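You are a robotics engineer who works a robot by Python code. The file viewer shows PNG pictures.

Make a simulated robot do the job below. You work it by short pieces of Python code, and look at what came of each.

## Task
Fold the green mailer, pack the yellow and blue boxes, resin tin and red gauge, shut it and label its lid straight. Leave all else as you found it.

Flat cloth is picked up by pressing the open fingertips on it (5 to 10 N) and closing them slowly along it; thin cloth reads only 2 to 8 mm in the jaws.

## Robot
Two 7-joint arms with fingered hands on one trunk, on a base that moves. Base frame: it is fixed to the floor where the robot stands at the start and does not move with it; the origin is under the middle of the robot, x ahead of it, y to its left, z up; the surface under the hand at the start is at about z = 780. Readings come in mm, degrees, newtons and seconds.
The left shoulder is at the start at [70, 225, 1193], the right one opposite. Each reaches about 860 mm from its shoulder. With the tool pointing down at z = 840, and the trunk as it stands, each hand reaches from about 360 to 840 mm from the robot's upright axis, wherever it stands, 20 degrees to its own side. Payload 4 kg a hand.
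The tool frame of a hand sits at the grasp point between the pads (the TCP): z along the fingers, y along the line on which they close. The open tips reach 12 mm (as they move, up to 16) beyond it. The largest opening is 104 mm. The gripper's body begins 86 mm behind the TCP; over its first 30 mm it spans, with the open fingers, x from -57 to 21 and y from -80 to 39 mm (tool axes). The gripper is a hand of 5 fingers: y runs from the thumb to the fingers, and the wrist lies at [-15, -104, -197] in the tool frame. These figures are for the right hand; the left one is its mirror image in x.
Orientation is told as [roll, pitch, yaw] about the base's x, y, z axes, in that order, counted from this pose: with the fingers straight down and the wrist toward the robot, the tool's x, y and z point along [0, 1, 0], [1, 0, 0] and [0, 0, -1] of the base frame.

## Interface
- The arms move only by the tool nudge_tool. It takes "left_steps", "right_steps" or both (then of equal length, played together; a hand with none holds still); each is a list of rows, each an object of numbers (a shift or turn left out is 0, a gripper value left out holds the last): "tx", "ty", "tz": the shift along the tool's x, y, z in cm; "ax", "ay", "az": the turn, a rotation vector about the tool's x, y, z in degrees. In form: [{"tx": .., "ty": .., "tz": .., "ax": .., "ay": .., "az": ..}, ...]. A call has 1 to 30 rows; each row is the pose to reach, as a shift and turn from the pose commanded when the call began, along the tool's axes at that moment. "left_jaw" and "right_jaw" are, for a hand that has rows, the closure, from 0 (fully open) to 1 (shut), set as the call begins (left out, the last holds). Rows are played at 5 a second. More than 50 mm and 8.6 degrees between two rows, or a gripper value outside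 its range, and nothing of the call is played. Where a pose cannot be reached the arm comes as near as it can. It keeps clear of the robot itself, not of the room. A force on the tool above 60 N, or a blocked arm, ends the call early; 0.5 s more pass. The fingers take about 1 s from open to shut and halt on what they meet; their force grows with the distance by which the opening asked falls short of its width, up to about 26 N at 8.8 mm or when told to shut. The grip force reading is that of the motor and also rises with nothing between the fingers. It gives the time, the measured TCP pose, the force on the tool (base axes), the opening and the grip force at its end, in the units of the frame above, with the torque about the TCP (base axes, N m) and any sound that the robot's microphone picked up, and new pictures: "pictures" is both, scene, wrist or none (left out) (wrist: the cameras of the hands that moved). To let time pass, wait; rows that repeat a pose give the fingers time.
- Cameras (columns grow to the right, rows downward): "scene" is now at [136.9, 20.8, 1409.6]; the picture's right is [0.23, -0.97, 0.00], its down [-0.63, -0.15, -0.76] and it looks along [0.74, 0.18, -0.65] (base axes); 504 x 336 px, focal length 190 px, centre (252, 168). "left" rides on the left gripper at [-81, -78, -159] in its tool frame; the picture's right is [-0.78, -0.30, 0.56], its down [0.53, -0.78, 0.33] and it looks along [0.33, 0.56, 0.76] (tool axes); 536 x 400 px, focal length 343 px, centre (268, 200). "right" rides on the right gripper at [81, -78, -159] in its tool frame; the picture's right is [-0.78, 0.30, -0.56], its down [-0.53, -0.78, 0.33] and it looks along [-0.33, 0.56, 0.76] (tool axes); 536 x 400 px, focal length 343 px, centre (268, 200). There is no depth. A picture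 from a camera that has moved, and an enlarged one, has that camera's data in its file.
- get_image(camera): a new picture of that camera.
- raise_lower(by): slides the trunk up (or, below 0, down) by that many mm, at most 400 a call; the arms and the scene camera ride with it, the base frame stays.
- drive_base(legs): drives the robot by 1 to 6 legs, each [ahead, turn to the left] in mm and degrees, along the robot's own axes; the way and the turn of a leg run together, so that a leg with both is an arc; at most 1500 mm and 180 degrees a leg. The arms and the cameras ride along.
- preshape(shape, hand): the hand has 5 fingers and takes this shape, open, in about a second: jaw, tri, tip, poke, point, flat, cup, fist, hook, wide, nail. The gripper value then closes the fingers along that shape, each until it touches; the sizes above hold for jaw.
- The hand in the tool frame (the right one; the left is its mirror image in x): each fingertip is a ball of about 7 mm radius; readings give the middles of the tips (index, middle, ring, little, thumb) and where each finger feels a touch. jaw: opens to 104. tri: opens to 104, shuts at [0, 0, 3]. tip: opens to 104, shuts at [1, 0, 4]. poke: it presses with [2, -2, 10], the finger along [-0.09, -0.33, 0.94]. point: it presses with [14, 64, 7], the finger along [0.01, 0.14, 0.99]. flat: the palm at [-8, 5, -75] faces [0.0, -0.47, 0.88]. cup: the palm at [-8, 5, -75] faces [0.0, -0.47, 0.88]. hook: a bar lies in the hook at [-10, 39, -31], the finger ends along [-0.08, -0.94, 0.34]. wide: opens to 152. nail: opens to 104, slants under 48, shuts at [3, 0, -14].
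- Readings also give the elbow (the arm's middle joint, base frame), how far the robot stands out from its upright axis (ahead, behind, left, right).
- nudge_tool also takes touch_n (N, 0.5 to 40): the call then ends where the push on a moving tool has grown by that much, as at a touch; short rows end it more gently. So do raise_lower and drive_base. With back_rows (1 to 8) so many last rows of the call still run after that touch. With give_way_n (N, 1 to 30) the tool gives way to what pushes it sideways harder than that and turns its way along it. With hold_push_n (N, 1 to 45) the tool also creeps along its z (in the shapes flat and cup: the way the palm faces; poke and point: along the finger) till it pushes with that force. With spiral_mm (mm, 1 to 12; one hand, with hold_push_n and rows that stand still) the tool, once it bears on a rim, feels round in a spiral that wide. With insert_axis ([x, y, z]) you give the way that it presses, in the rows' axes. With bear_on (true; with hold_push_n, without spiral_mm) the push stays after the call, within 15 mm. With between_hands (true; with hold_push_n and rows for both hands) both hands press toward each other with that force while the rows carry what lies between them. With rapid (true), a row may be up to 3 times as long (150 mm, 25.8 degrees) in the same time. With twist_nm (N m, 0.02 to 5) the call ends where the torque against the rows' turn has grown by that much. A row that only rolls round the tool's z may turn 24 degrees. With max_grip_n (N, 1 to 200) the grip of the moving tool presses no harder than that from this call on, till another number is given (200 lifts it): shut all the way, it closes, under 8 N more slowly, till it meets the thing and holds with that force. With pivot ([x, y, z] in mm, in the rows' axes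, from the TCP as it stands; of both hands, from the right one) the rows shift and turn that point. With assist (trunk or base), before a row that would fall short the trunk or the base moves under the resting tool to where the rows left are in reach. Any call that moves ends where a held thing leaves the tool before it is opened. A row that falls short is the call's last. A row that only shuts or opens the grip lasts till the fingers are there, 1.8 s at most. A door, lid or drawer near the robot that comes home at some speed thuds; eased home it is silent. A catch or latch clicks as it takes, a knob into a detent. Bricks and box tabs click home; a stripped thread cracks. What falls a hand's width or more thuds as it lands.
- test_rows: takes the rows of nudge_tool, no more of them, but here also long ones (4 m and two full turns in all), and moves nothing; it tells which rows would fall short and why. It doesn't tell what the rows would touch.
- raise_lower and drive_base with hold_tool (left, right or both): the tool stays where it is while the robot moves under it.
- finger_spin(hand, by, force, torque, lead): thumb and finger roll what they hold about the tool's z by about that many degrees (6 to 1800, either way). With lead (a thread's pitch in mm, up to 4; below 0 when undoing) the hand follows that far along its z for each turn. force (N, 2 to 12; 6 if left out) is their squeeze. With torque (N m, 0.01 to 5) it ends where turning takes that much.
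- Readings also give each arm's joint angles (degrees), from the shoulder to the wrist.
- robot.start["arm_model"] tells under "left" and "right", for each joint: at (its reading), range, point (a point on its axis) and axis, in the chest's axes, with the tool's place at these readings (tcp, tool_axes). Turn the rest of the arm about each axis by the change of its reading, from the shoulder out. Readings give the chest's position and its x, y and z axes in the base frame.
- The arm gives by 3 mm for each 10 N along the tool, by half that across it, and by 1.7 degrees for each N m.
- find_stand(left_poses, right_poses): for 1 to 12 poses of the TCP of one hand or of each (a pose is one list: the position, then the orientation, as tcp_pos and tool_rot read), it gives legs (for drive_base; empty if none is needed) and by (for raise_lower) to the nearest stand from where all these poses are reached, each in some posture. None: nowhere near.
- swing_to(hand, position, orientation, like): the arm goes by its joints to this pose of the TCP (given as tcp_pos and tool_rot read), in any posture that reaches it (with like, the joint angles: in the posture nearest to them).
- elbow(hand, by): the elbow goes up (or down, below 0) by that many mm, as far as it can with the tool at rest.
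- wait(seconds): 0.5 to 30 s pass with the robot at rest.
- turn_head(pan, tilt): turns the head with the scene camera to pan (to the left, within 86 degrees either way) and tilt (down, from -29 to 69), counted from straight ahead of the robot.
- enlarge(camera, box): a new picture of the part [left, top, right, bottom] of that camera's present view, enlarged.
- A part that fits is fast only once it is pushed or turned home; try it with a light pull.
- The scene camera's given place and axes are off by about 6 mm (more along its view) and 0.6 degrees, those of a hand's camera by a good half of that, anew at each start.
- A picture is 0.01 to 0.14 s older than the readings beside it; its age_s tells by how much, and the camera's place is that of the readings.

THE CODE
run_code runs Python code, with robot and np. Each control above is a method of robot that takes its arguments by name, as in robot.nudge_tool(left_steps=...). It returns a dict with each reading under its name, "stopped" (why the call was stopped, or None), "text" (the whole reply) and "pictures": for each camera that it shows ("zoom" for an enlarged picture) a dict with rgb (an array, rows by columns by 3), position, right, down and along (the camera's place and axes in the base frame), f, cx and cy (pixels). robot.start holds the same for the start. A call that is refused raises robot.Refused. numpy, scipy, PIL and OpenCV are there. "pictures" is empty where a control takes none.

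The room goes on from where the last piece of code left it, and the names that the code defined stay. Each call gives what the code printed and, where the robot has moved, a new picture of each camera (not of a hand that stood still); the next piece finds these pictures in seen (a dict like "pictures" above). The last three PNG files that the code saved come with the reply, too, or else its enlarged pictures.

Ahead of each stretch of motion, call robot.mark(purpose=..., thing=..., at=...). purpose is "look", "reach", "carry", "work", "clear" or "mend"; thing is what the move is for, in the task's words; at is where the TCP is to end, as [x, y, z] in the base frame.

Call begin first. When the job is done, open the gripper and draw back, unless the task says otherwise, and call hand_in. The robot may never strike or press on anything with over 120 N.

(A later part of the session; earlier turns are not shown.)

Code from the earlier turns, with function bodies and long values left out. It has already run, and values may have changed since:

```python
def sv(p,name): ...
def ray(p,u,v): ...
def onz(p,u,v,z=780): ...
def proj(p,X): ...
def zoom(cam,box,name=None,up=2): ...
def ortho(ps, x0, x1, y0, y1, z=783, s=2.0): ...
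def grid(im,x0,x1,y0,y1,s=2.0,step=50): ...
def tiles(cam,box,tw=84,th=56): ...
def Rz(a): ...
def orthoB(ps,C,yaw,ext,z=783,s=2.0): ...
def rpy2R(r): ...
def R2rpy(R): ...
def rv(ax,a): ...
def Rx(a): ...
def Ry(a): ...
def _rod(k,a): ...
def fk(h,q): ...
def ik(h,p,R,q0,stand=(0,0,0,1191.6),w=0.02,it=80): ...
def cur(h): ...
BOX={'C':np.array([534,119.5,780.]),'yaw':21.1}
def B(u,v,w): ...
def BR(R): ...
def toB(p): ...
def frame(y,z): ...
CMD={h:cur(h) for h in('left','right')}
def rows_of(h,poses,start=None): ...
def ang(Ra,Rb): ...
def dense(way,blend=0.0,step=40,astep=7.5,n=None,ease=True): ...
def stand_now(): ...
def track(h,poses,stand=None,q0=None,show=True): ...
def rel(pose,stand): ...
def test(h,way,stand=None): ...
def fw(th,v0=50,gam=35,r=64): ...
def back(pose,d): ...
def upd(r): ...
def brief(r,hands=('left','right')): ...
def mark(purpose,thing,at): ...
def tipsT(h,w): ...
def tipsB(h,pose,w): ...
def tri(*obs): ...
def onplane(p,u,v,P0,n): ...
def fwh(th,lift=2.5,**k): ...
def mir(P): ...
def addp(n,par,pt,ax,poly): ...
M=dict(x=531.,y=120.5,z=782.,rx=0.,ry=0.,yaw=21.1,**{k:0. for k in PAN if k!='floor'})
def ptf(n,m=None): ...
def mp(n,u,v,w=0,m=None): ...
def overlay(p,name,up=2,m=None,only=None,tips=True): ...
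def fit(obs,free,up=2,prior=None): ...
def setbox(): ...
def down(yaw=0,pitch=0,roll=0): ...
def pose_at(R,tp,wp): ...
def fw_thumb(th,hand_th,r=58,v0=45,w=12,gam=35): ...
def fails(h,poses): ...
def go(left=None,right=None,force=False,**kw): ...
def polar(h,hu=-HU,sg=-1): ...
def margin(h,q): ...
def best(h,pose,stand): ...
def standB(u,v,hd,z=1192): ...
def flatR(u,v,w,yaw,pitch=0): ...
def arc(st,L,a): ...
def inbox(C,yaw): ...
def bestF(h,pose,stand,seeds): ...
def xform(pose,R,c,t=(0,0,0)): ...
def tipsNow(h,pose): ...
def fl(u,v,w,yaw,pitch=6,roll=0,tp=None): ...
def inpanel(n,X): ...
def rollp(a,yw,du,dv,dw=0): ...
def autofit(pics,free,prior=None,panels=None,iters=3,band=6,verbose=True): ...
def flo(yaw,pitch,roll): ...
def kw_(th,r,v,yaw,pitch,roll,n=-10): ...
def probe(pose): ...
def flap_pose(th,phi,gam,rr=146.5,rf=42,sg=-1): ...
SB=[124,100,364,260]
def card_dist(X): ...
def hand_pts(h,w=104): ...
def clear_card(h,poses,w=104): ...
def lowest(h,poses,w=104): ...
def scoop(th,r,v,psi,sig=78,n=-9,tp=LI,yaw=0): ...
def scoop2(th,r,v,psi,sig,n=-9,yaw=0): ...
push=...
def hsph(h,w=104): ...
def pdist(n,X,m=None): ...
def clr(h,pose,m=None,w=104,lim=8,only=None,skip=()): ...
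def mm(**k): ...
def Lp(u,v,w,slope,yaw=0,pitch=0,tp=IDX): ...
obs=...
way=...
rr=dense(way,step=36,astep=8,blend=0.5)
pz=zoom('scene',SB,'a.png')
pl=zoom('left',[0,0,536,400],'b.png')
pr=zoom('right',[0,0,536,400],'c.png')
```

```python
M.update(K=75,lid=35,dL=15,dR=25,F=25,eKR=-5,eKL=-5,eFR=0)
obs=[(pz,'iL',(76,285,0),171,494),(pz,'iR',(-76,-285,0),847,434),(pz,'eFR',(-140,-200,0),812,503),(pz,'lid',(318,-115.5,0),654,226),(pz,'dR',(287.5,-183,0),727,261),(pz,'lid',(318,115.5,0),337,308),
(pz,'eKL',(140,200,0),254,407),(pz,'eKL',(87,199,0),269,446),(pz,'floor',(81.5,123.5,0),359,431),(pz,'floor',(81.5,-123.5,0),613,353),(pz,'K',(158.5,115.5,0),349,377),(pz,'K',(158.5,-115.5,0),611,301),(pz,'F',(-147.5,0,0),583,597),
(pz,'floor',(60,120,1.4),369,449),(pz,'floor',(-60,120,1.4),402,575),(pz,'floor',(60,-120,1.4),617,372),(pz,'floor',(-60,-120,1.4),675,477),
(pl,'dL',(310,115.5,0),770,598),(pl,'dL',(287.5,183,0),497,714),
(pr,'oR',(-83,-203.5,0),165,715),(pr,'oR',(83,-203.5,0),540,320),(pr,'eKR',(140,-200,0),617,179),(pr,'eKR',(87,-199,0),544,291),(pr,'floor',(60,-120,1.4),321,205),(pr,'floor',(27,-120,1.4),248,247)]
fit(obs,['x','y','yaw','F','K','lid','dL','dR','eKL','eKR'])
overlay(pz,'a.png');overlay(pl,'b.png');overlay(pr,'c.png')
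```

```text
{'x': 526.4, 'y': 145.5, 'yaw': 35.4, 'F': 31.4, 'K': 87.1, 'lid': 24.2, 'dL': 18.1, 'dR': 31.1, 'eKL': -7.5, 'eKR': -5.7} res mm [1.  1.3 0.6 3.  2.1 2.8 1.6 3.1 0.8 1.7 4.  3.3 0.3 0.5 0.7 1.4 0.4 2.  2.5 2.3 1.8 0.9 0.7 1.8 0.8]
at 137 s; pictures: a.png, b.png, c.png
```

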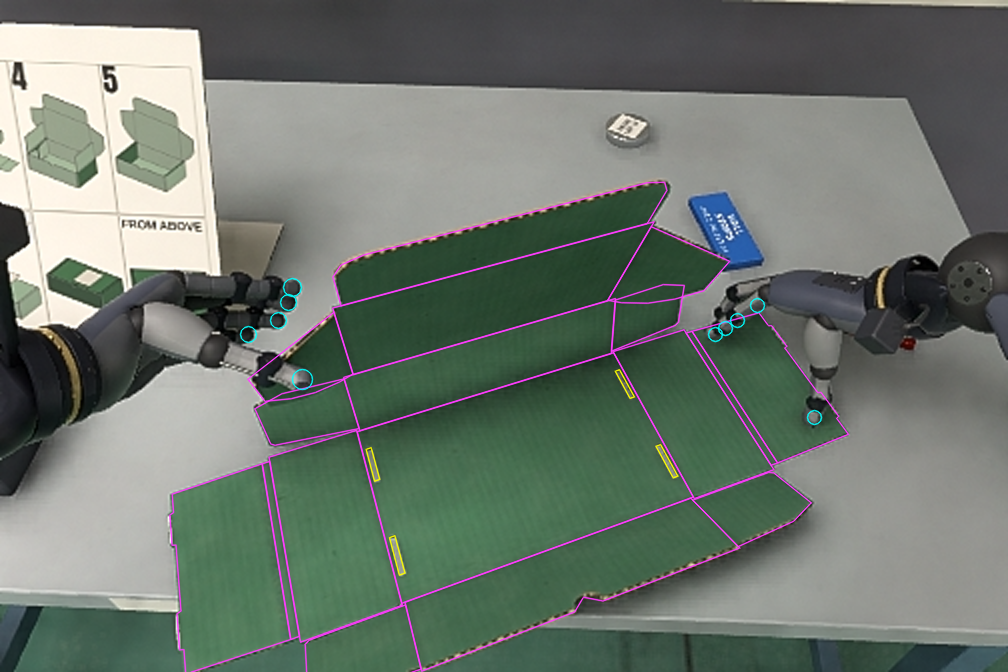

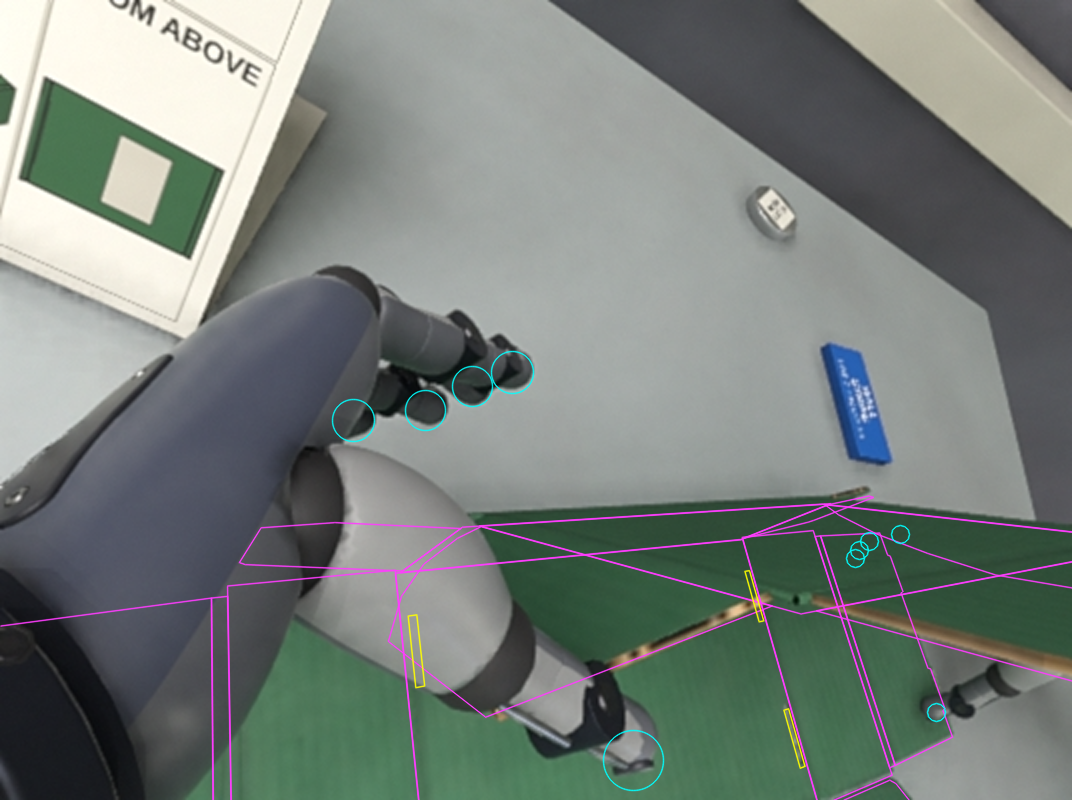

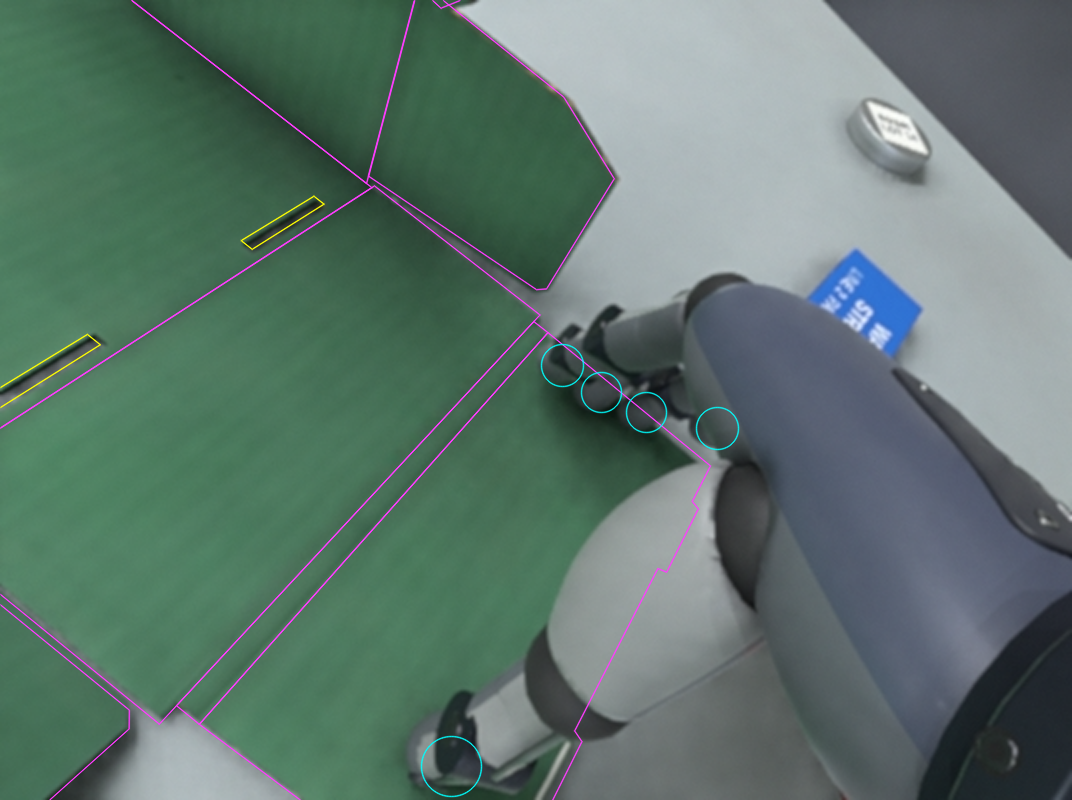

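```python
setbox()
def earK(phi,s=55,w=36,sg=1,hu=81.5):
    f=np.radians(phi);return hu-s*np.sin(f)+8.4*np.cos(f), sg*(123.5+s*np.cos(f)+8.4*np.sin(f)), w
p0=CMD['left']
a1=(p0[0]+Rz(BOX['yaw'])@np.array([-10,14,8.]),p0[1])
a2=Lp(104,200,160,36,0,-6)
a3=Lp(112,205,85,44,0,-2)
a4=Lp(110,182,40,50,0,0)
phs=[-12,5,22,40,58,76,94,112,130,146,158]
yw=[0,0,2,5,9,14,20,26,32,37,40]
fold=[Lp(*earK(f,s=(52 if f<20 else 55)),50,y,0) for f,y in zip(phs,yw)]
m0=mm(K=92,lid=27)
app=dense([p0,a1,a2,a3,a4,fold[0]],step=42,blend=0.5)
for p in app: print(tipsB('left',p,104)[[0,4]].round(0).tolist(),clr('left',p,m0,lim=12))
for f,p in zip(phs,fold): print(f,clr('left',p,mm(K=91,lid=27,eKL=f),lim=12))
print(len(app),fails('left',app+fold[1:]),clear_card('left',app+fold));track('left',app+fold,show=3)
```

```text
[[111.0, 155.0, 168.0], [-4.0, 160.0, 194.0]] dL:T -2(300,162)
[[106.0, 180.0, 165.0], [-10.0, 184.0, 182.0]] dL:T 1(293,189)
[[105.0, 199.0, 151.0], [-13.0, 203.0, 159.0]] 
[[109.0, 203.0, 116.0], [-9.0, 208.0, 120.0]] 
[[111.0, 201.0, 79.0], [-7.0, 205.0, 80.0]] 
[[108.0, 184.0, 47.0], [-10.0, 189.0, 44.0]] eKL:I1 8(141,199)
[[101.0, 173.0, 36.0], [-17.0, 178.0, 33.0]] eKL:I2 -1(145,198) table:R 9
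-12 eKL:M1 -7(119,199) table:R 9
5 eKL:I1 -1(138,193) oL:R 8(85,204) sL:R 9(85,204) iL:R 10(85,204) table:R 9
22 eKL:I 1(117,178) oL:R 8(67,205) sL:R 8(67,205) iL:R 8(67,205) table:R 9
40 eKL:I 0(117,178) oL:R 8(50,198) sL:R 8(50,198) iL:L 9(48,219) table:R 9
58 eKL:I 0(117,177) oL:R 8(34,187) sL:L 9(31,208) iL:L 9(31,208) table:R 9
76 eKL:I 0(118,177) oL:R 8(23,172) table:R 9
94 eKL:I -0(118,177) oL:R 8(16,154) table:R 9
112 floor:R 10(15,135) eKL:I -0(118,177) oL:R 8(15,135) table:R 9
130 floor:R 8(19,118) eKL:I -0(117,178) oL:R 9(19,118) table:R 9
146 floor:R 8(26,104) eKL:I -1(117,178) oL:L 10(14,121) table:R 9
158 floor:R 8(35,97) eKL:I -1(117,178) table:R 9
7 None [144, 145, 140, 121, 101, 92, 97, 97, 112, 130, 149, 165, 180, 192, 200, 205, 205, 203]
0 [ 42.  63. -60. 122.  52. -31. 102.] 0.0 0.0 elb [ 188.  511. -115.] wr [ 388.  274. -129.]
3 [ 34.  67. -60. 122.  33. -29.  99.] 0.0 0.0 elb [ 159.  522. -114.] wr [ 362.  294. -172.]
6 [ 27.  55. -62. 116.  14. -37. 100.] 0.0 0.0 elb [ 172.  484. -177.] wr [ 356.  241. -237.]
9 [ 21.  56. -59. 122.   7. -42. 105.] 0.0 0.0 elb [ 150.  488. -183.] wr [ 320.  234. -237.]
12 [ 13.  42. -59. 128. -11. -64. 113.] 0.0 0.0 elb [ 136.  432. -249.] wr [ 271.  152. -237.]
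15 [ 13.  18. -61. 118. -27. -85. 118.] 0.0 0.0 elb [ 150.  311. -309.] wr [ 275.   36. -237.]
17 [ 15.   9. -60. 109. -31. -90. 121.] 0.0 0.0 elb [ 166.  260. -314.] wr [ 301.  -10. -237.]
at 139 s; pictures: scene, left
```

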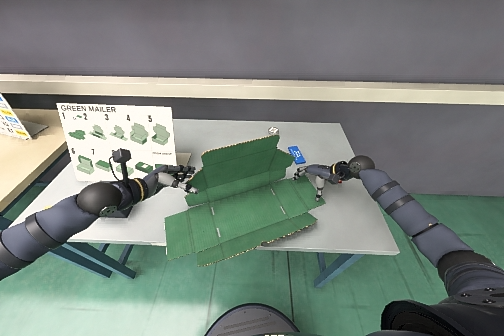

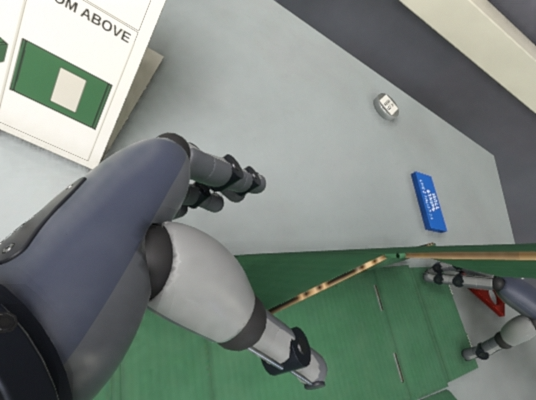

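```python
pz=zoom('scene',SB,'a.png');pl=zoom('left',[0,0,536,400],'b.png');pr=zoom('right',[0,0,536,400],'c.png')
M.update(K=80,lid=22)
autofit([pz,pl,pr],['F','K','lid','dL','dR','eKL','eKR'],band=14)
autofit([pz,pl,pr],['x','y','yaw','F','K','lid','dL','dR','eKL','eKR'],band=6)
overlay(pz,'a.png');overlay(pl,'b.png');overlay(pr,'c.png')
```

```text
{'F': 33.2, 'K': 81.2, 'lid': 24.9, 'dL': 25.2, 'dR': 31.4, 'eKL': -3.8, 'eKR': -6.1} n 250 med res 0.74
{'x': 527.3, 'y': 145.6, 'yaw': 35.4, 'F': 32.2, 'K': 81.5, 'lid': 24.6, 'dL': 25.8, 'dR': 32.4, 'eKL': -2.8, 'eKR': -4.4} n 268 med res 0.74
at 143 s; pictures: a.png, b.png, c.png
```

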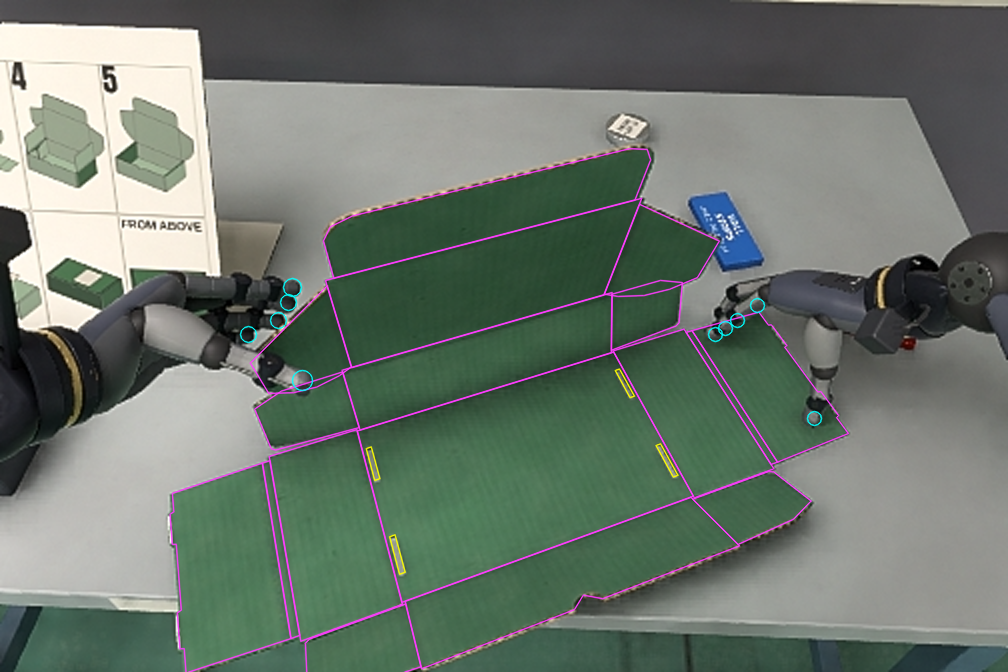

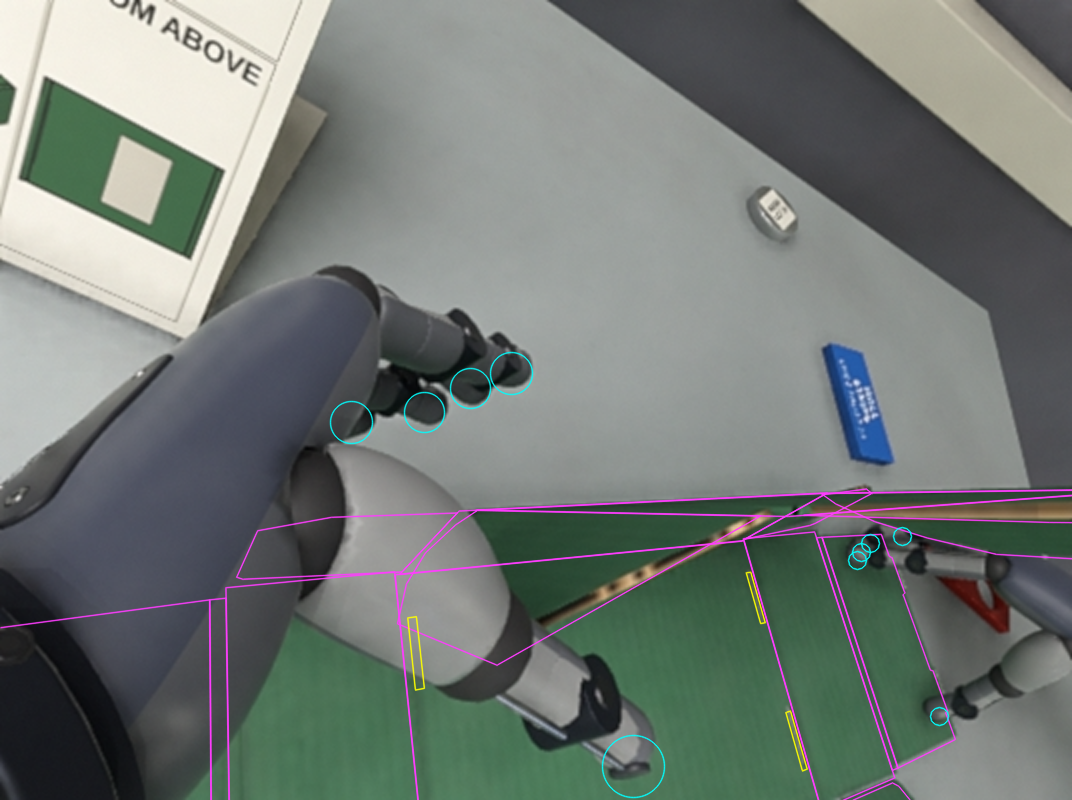

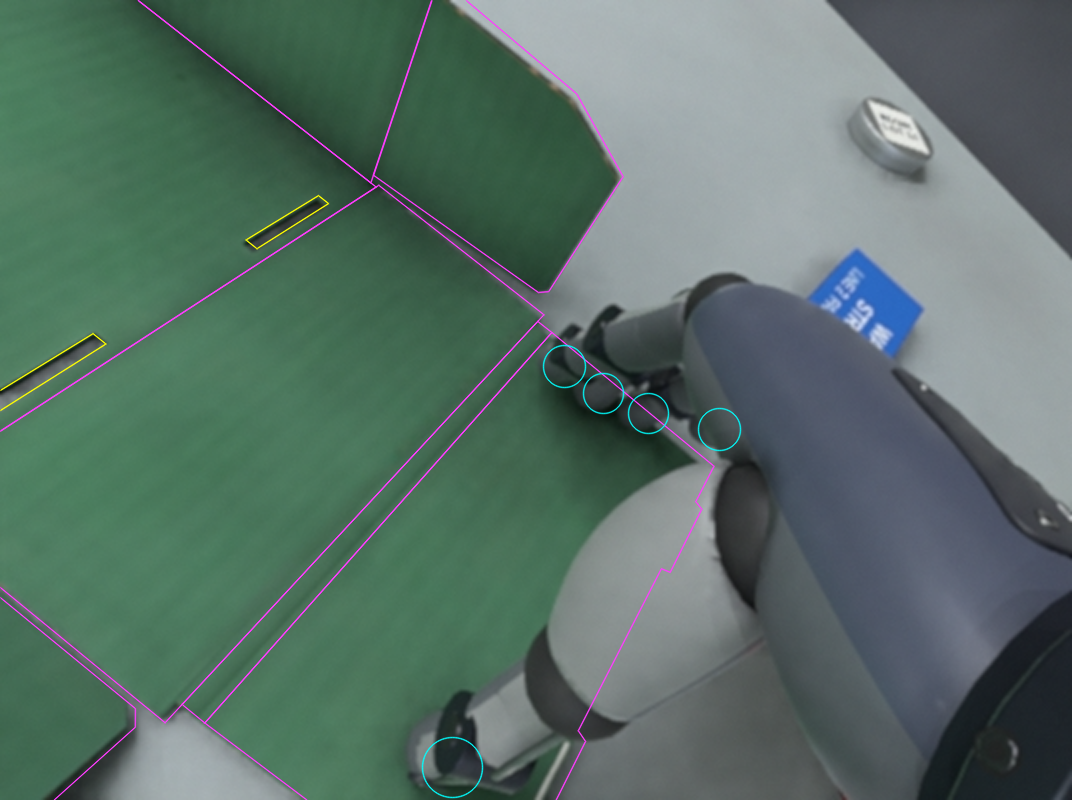

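```python
setbox()
a1=(p0[0]+Rz(BOX['yaw'])@np.array([-3,22,2.]),p0[1])
a2=Lp(112,200,150,38,0,-6)
a3=Lp(118,204,85,45,0,-2)
a4=Lp(114,180,38,50,0,0)
phs=[-20,2,20,39,58,76,94,112,130,147,162]
fold=[Lp(*earK(f,s=(52 if f<20 else 55),hu=(84 if f>100 else 81.5)),50,y,0) for f,y in zip(phs,yw)]
app=dense([p0,a1,a2,a3,a4,fold[0]],step=42,blend=0.5)
for p in app: print(tipsB('left',p,104)[[0,4]].round(0).tolist(),clr('left',p,lim=10))
mark('reach','green mailer rear left ear',app[-1][0])
r=go(left=app,quiet=True)
mark('work','green mailer rear left ear',fold[-1][0])
r=go(left=fold[1:])
print(tipsNow('left',cur('left')).round(0))
pz=zoom('scene',SB,'a.png');pl=zoom('left',[0,0,536,400],'b.png');pr=zoom('right',[0,0,536,400],'c.png')
```

```text
[[116.0, 159.0, 164.0], [1.0, 164.0, 190.0]] 
[[114.0, 181.0, 158.0], [-3.0, 185.0, 177.0]] 
[[113.0, 197.0, 147.0], [-5.0, 201.0, 157.0]] 
[[115.0, 202.0, 116.0], [-3.0, 207.0, 120.0]] 
[[117.0, 199.0, 79.0], [-1.0, 204.0, 79.0]] 
[[113.0, 182.0, 46.0], [-5.0, 187.0, 44.0]] eKL:I1 9(145,195)
[[107.0, 169.0, 36.0], [-11.0, 175.0, 33.0]] eKL:I2 0(149,194) table:R 9
t 148.9 stopped: None
   left_force: [0.3, -1.3, 0.7]
   left_wrist_torque: [0.02, 0.03, 0.0]
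   left_grip_width: 101.3
   left_grasp_force: 0.0
   left_fingertips: [[-5.9, 48.7, 4.4], [10.4, 59.1, 4.2], [28.3, 60.2, 0.4], [43.1, 57.1, -18.9], [0.3, -60.6, 1.0]]
   left_touch: [[-9.9, 54.0, 10.9], -, -, -, -]
   left_joint angles: [16.3, 8.6, -59.8, 107.1, -30.2, -89.0, 121.1]
   left joints allow a turn about the tool's z of: [360.0, -40.0]
   left tcpB [11.1 39.8 32.2] cmd err [ 1.5 -1.  -2.2] 0.2
[[ 53.  65.  33.]
 [ 53.  82.  22.]
 [ 44.  95.  14.]
 [ 26. 111.  19.]
 [-35.   1.  31.]]
at 151 s; pictures: scene, left, a.png, b.png, c.png
```

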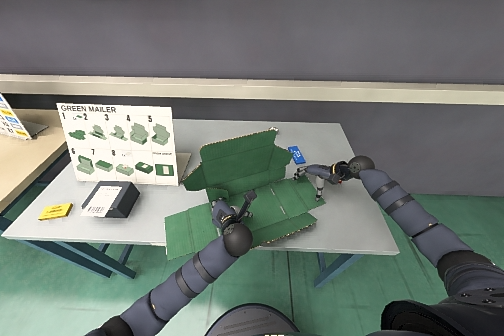

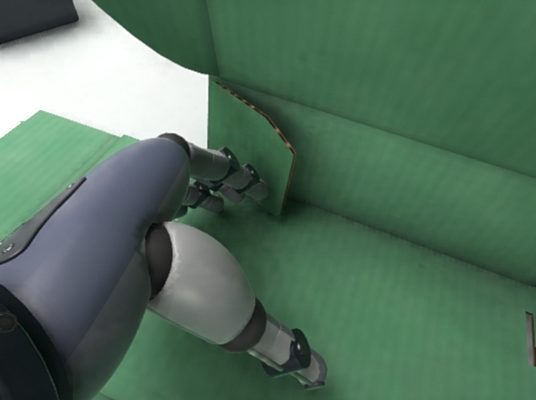

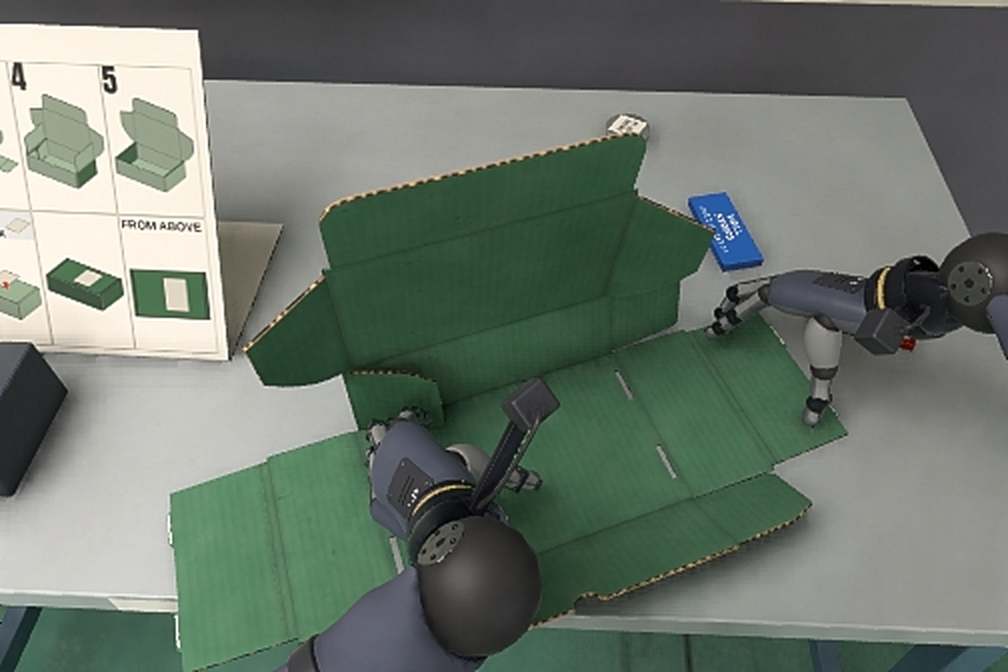

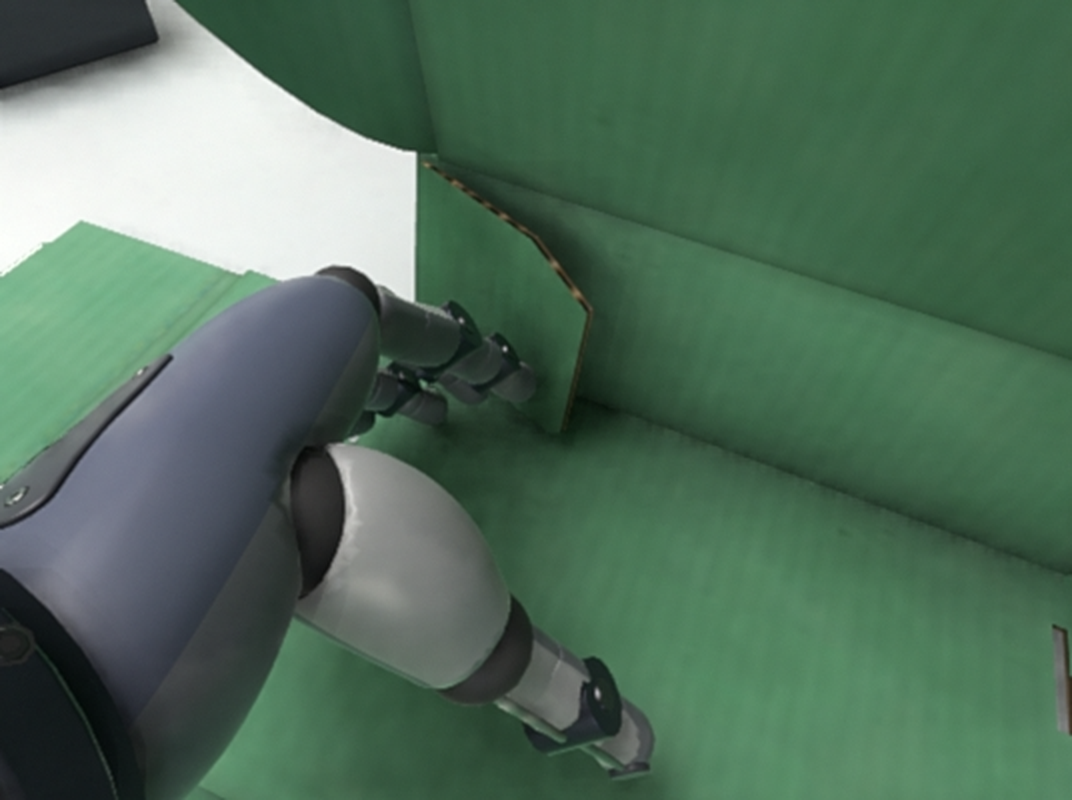

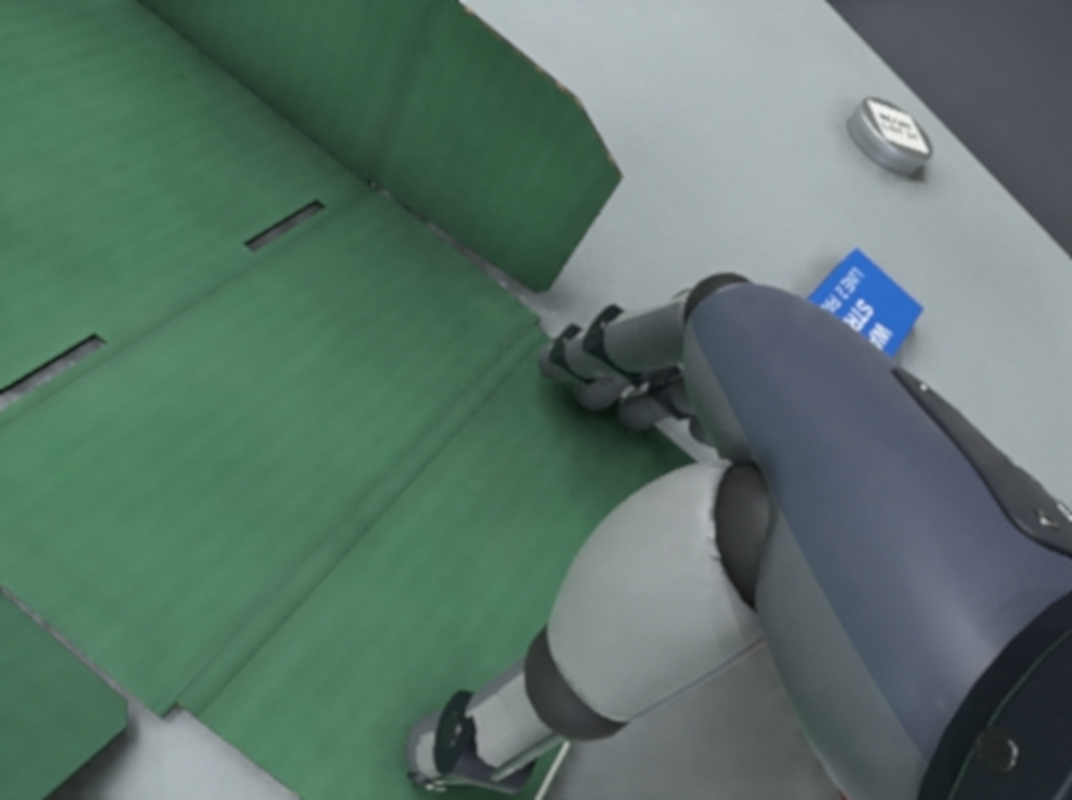

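```python
TH=lambda w:np.array([0,-(w/2+7),2.])
def thF(F,v=32):
    t=np.radians(F);d=np.array([-np.cos(t),0,np.sin(t)]);n=np.array([np.sin(t),0,np.cos(t)]);h=np.array([-81.5,v,1.4])
    return h+77*d+[-9,0,-16] if F<90 else h+61*d-8.4*n
Fs=[20,36,52,68,84,100,115,129,141,148];pit=[14,14,14,13,11,8,5,2,0,0]
fwp=[pose_at(down(-15,p,0),TH(60),B(*thF(F))) for F,p in zip(Fs,pit)]
c0=CMD['left']
b1=Lp(28,98,46,55,33,0);b2=Lp(0,105,80,64,22,2)
b3=pose_at(down(-4,10,0)@Ry(-8),TH(60),B(-150,35,72))
b4=pose_at(down(-13,14,0),TH(60),B(-170,32,45))
app=dense([c0,b1,b2,b3,b4,fwp[0]],step=42,blend=0.5)
for i,p in enumerate(app):
    w=max(60,104-i*15);print(tipsB('left',p,w)[[0,4]].round(0).tolist(),clr('left',p,mm(eKL=max(85,140-20*i)),w=w,lim=10))
for F,p in zip(Fs,fwp): print(F,thF(F).round(0),clr('left',p,mm(F=max(F,32),eKL=85),w=60,lim=10))
print(len(app),fails('left',app+fwp[1:]));track('left',app+fwp,show=3)
```

```text
[[46.0, 84.0, 40.0], [-51.0, 17.0, 37.0]] eKL:I -3(115,180)
[[18.0, 95.0, 51.0], [-73.0, 46.0, 48.0]] eKL:I 2(122,198)
[[-3.0, 96.0, 68.0], [-85.0, 63.0, 64.0]] 
[[-24.0, 91.0, 79.0], [-95.0, 71.0, 74.0]] 
[[-37.0, 75.0, 81.0], [-109.0, 62.0, 73.0]] 
[[-50.0, 58.0, 83.0], [-123.0, 53.0, 73.0]] 
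[[-63.0, 41.0, 84.0], [-137.0, 44.0, 72.0]] 
[[-77.0, 26.0, 83.0], [-149.0, 36.0, 70.0]] 
[[-92.0, 16.0, 71.0], [-162.0, 33.0, 56.0]] 
[[-98.0, 9.0, 48.0], [-167.0, 32.0, 31.0]] 
[[-95.0, 8.0, 29.0], [-163.0, 32.0, 12.0]] F:I 8(-107,7)
20 [-163.   32.   12.] F:I 9(-107,7)
36 [-153.   32.   31.] F:T1 4(-170,33)
52 [-138.   32.   46.] F:T1 4(-167,33)
68 [-119.   32.   57.] F:T1 4(-164,33)
84 [-99.  32.  62.] F:T 2(-144,32)
100 [-79.  32.  63.] F:T 0(-143,31)
115 [-63.  32.  60.] F:T 0(-143,32)
129 [-50.  32.  54.] F:T 1(-143,32)
141 [-39.  32.  46.] F:T 1(-143,32)
148 [-34.  32.  41.] F:T 1(-143,32)
11 None
0 [ 15.  12. -60. 113. -28. -91. 118.] 0.0 0.0 elb [ 166.  274. -312.] wr [ 295.    4. -228.]
3 [  18.   17.  -63.  129.  -19. -102.   98.] 0.0 0.0 elb [ 179.  307. -301.] wr [ 256.   37. -168.]
6 [  25.   12.  -74.  126.  -20. -107.   84.] 0.0 0.0 elb [ 210.  274. -295.] wr [ 230.   -6. -162.]
9 [  27.   10.  -86.  120.  -24. -105.   77.] 0.0 0.0 elb [ 222.  260. -291.] wr [ 197.  -38. -205.]
12 [  29.   11.  -85.  119.  -22. -102.   76.] 0.0 0.0 elb [ 228.  266. -287.] wr [ 211.  -33. -205.]
15 [  34.   11.  -76.  118.  -10. -101.   70.] 0.0 0.0 elb [ 257.  270. -269.] wr [ 273.  -23. -168.]
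18 [ 37.  11. -67. 109.   4. -96.  65.] 0.0 0.0 elb [ 275.  270. -255.] wr [ 351.  -16. -162.]
20 [ 38.  11. -66. 105.   6. -93.  63.] 0.1 0.0 elb [ 277.  271. -253.] wr [ 373.  -14. -173.]
at 153 s; pictures: scene
```

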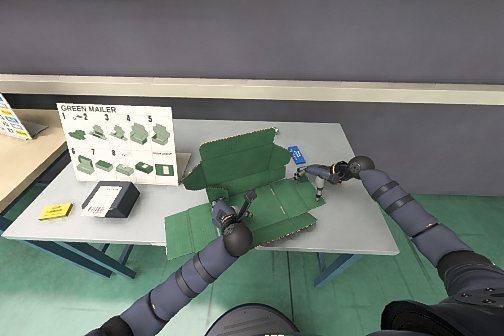

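```python
fwp[0]=pose_at(down(-15,14,0),TH(60),B(-165,32,20))
app=dense([c0,b1,b2,b3,b4,fwp[0]],step=42,blend=0.5)
mark('reach','green mailer front wall',app[-1][0])
r=go(left=app,lj=0.42)
print(tipsNow('left',cur('left')).round(0))
pz=zoom('scene',SB,'a.png');pl=zoom('left',[0,0,536,400],'b.png')
M.update(eKL=85);autofit([pz,pl],['F','K','lid','eKL'],band=8)
overlay(pz,'a.png');overlay(pl,'b.png')
```

```text
t 156.5 stopped: None
   left_force: [0.1, 0.1, 1.1]
   left_wrist_torque: [0.02, -0.02, -0.03]
   left_grip_width: 60.4
   left_grasp_force: 0.0
   left_fingertips: [[-6.0, 36.7, 3.8], [11.8, 37.3, 3.7], [27.5, 38.2, 0.0], [42.8, 39.0, -11.5], [-0.3, -37.7, 3.0]]
   left_joint angles: [27.3, 10.4, -87.3, 118.1, -23.4, -101.9, 77.8]
   left joints allow a turn about the tool's z of: [240.0, -40.0]
   left tcpB [-130.2   21.8   28.2] cmd err [ 0.6 -1.1 -2.7] 0.1
[[ -96.    7.   33.]
 [ -91.   24.   34.]
 [ -87.   39.   38.]
 [ -85.   54.   49.]
 [-165.   31.   16.]]
{'F': 32.2, 'K': 77.0, 'lid': 23.5, 'eKL': 96.5} n 168 med res 0.86
at 158 s; pictures: scene, left, a.png, b.png
```

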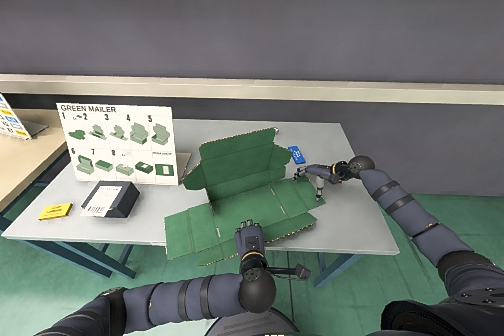

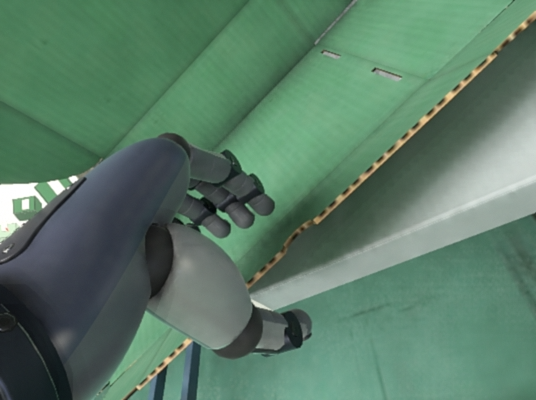

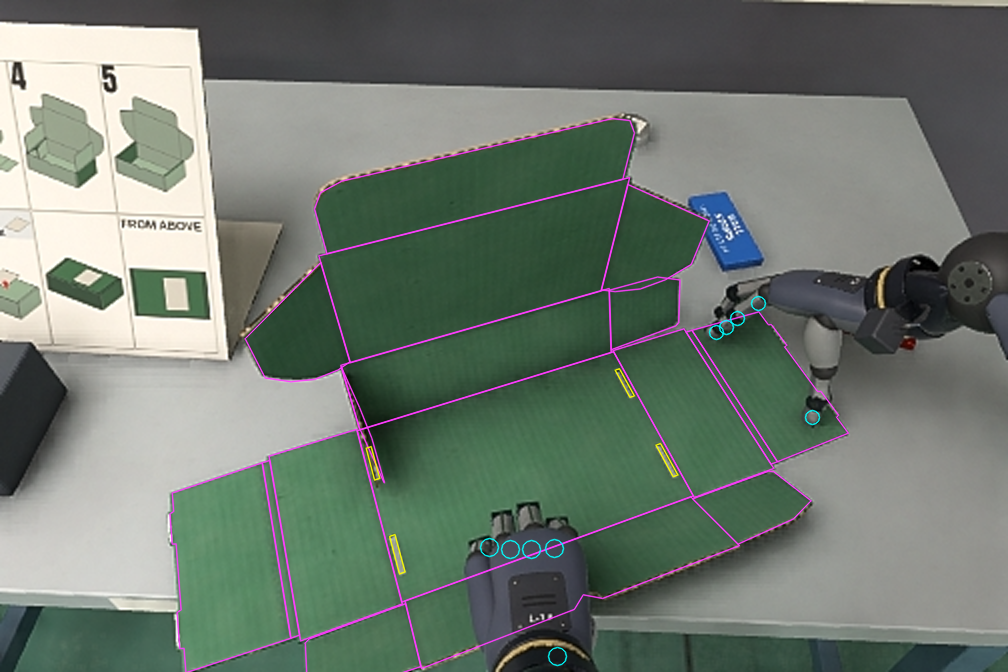

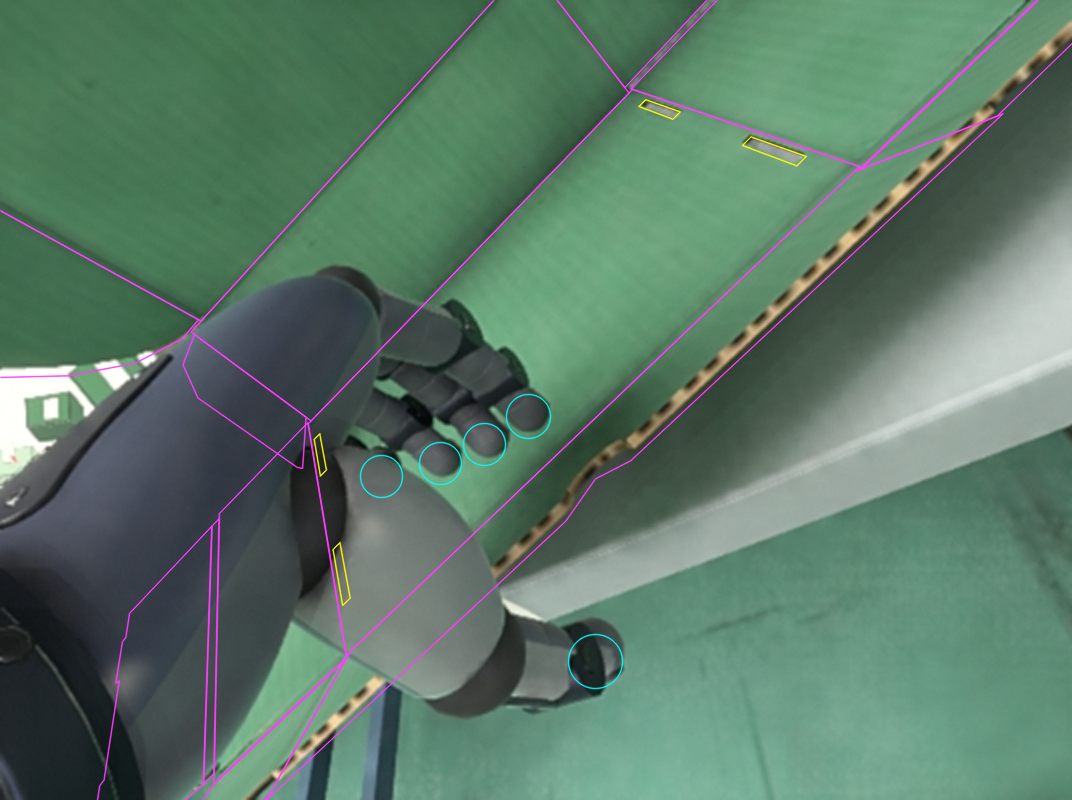

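```python
fwq=[(p[0]+np.array([0,0,2.]),p[1]) for p in fwp[1:]]
mark('work','green mailer front wall',fwq[-1][0])
r=go(left=fwq)
print(tipsNow('left',cur('left')).round(0))
pz=zoom('scene',SB,'a.png');pl=zoom('left',[0,0,536,400],'b.png');pr=zoom('right',[0,0,536,400],'c.png')
```

```text
t 160.7 stopped: None
   left_force: [-4.7, -2.2, 6.7]
   left_wrist_torque: [-0.1, 0.29, 0.02]
   left_grip_width: 63.8
   left_grasp_force: 0.1
   left_fingertips: [[-6.0, 36.7, 3.8], [11.8, 37.3, 3.7], [27.5, 38.2, 0.0], [42.8, 39.0, -11.5], [-0.4, -39.4, 3.4]]
   left_touch: [-, -, -, -, [1.5, -37.3, 6.7]]
   left_joint angles: [38.4, 10.5, -65.6, 104.2, 7.3, -93.2, 62.6]
   left joints allow a turn about the tool's z of: [230.0, -40.0]
   left tcpB [ 1.8 20.8 47.3] cmd err [ 0.3 -1.6  2.5] 0.6
[[ 36.   5.  43.]
 [ 41.  22.  43.]
 [ 46.  37.  47.]
 [ 51.  52.  59.]
 [-36.  31.  44.]]
at 163 s; pictures: scene, left, a.png, b.png, c.png
```

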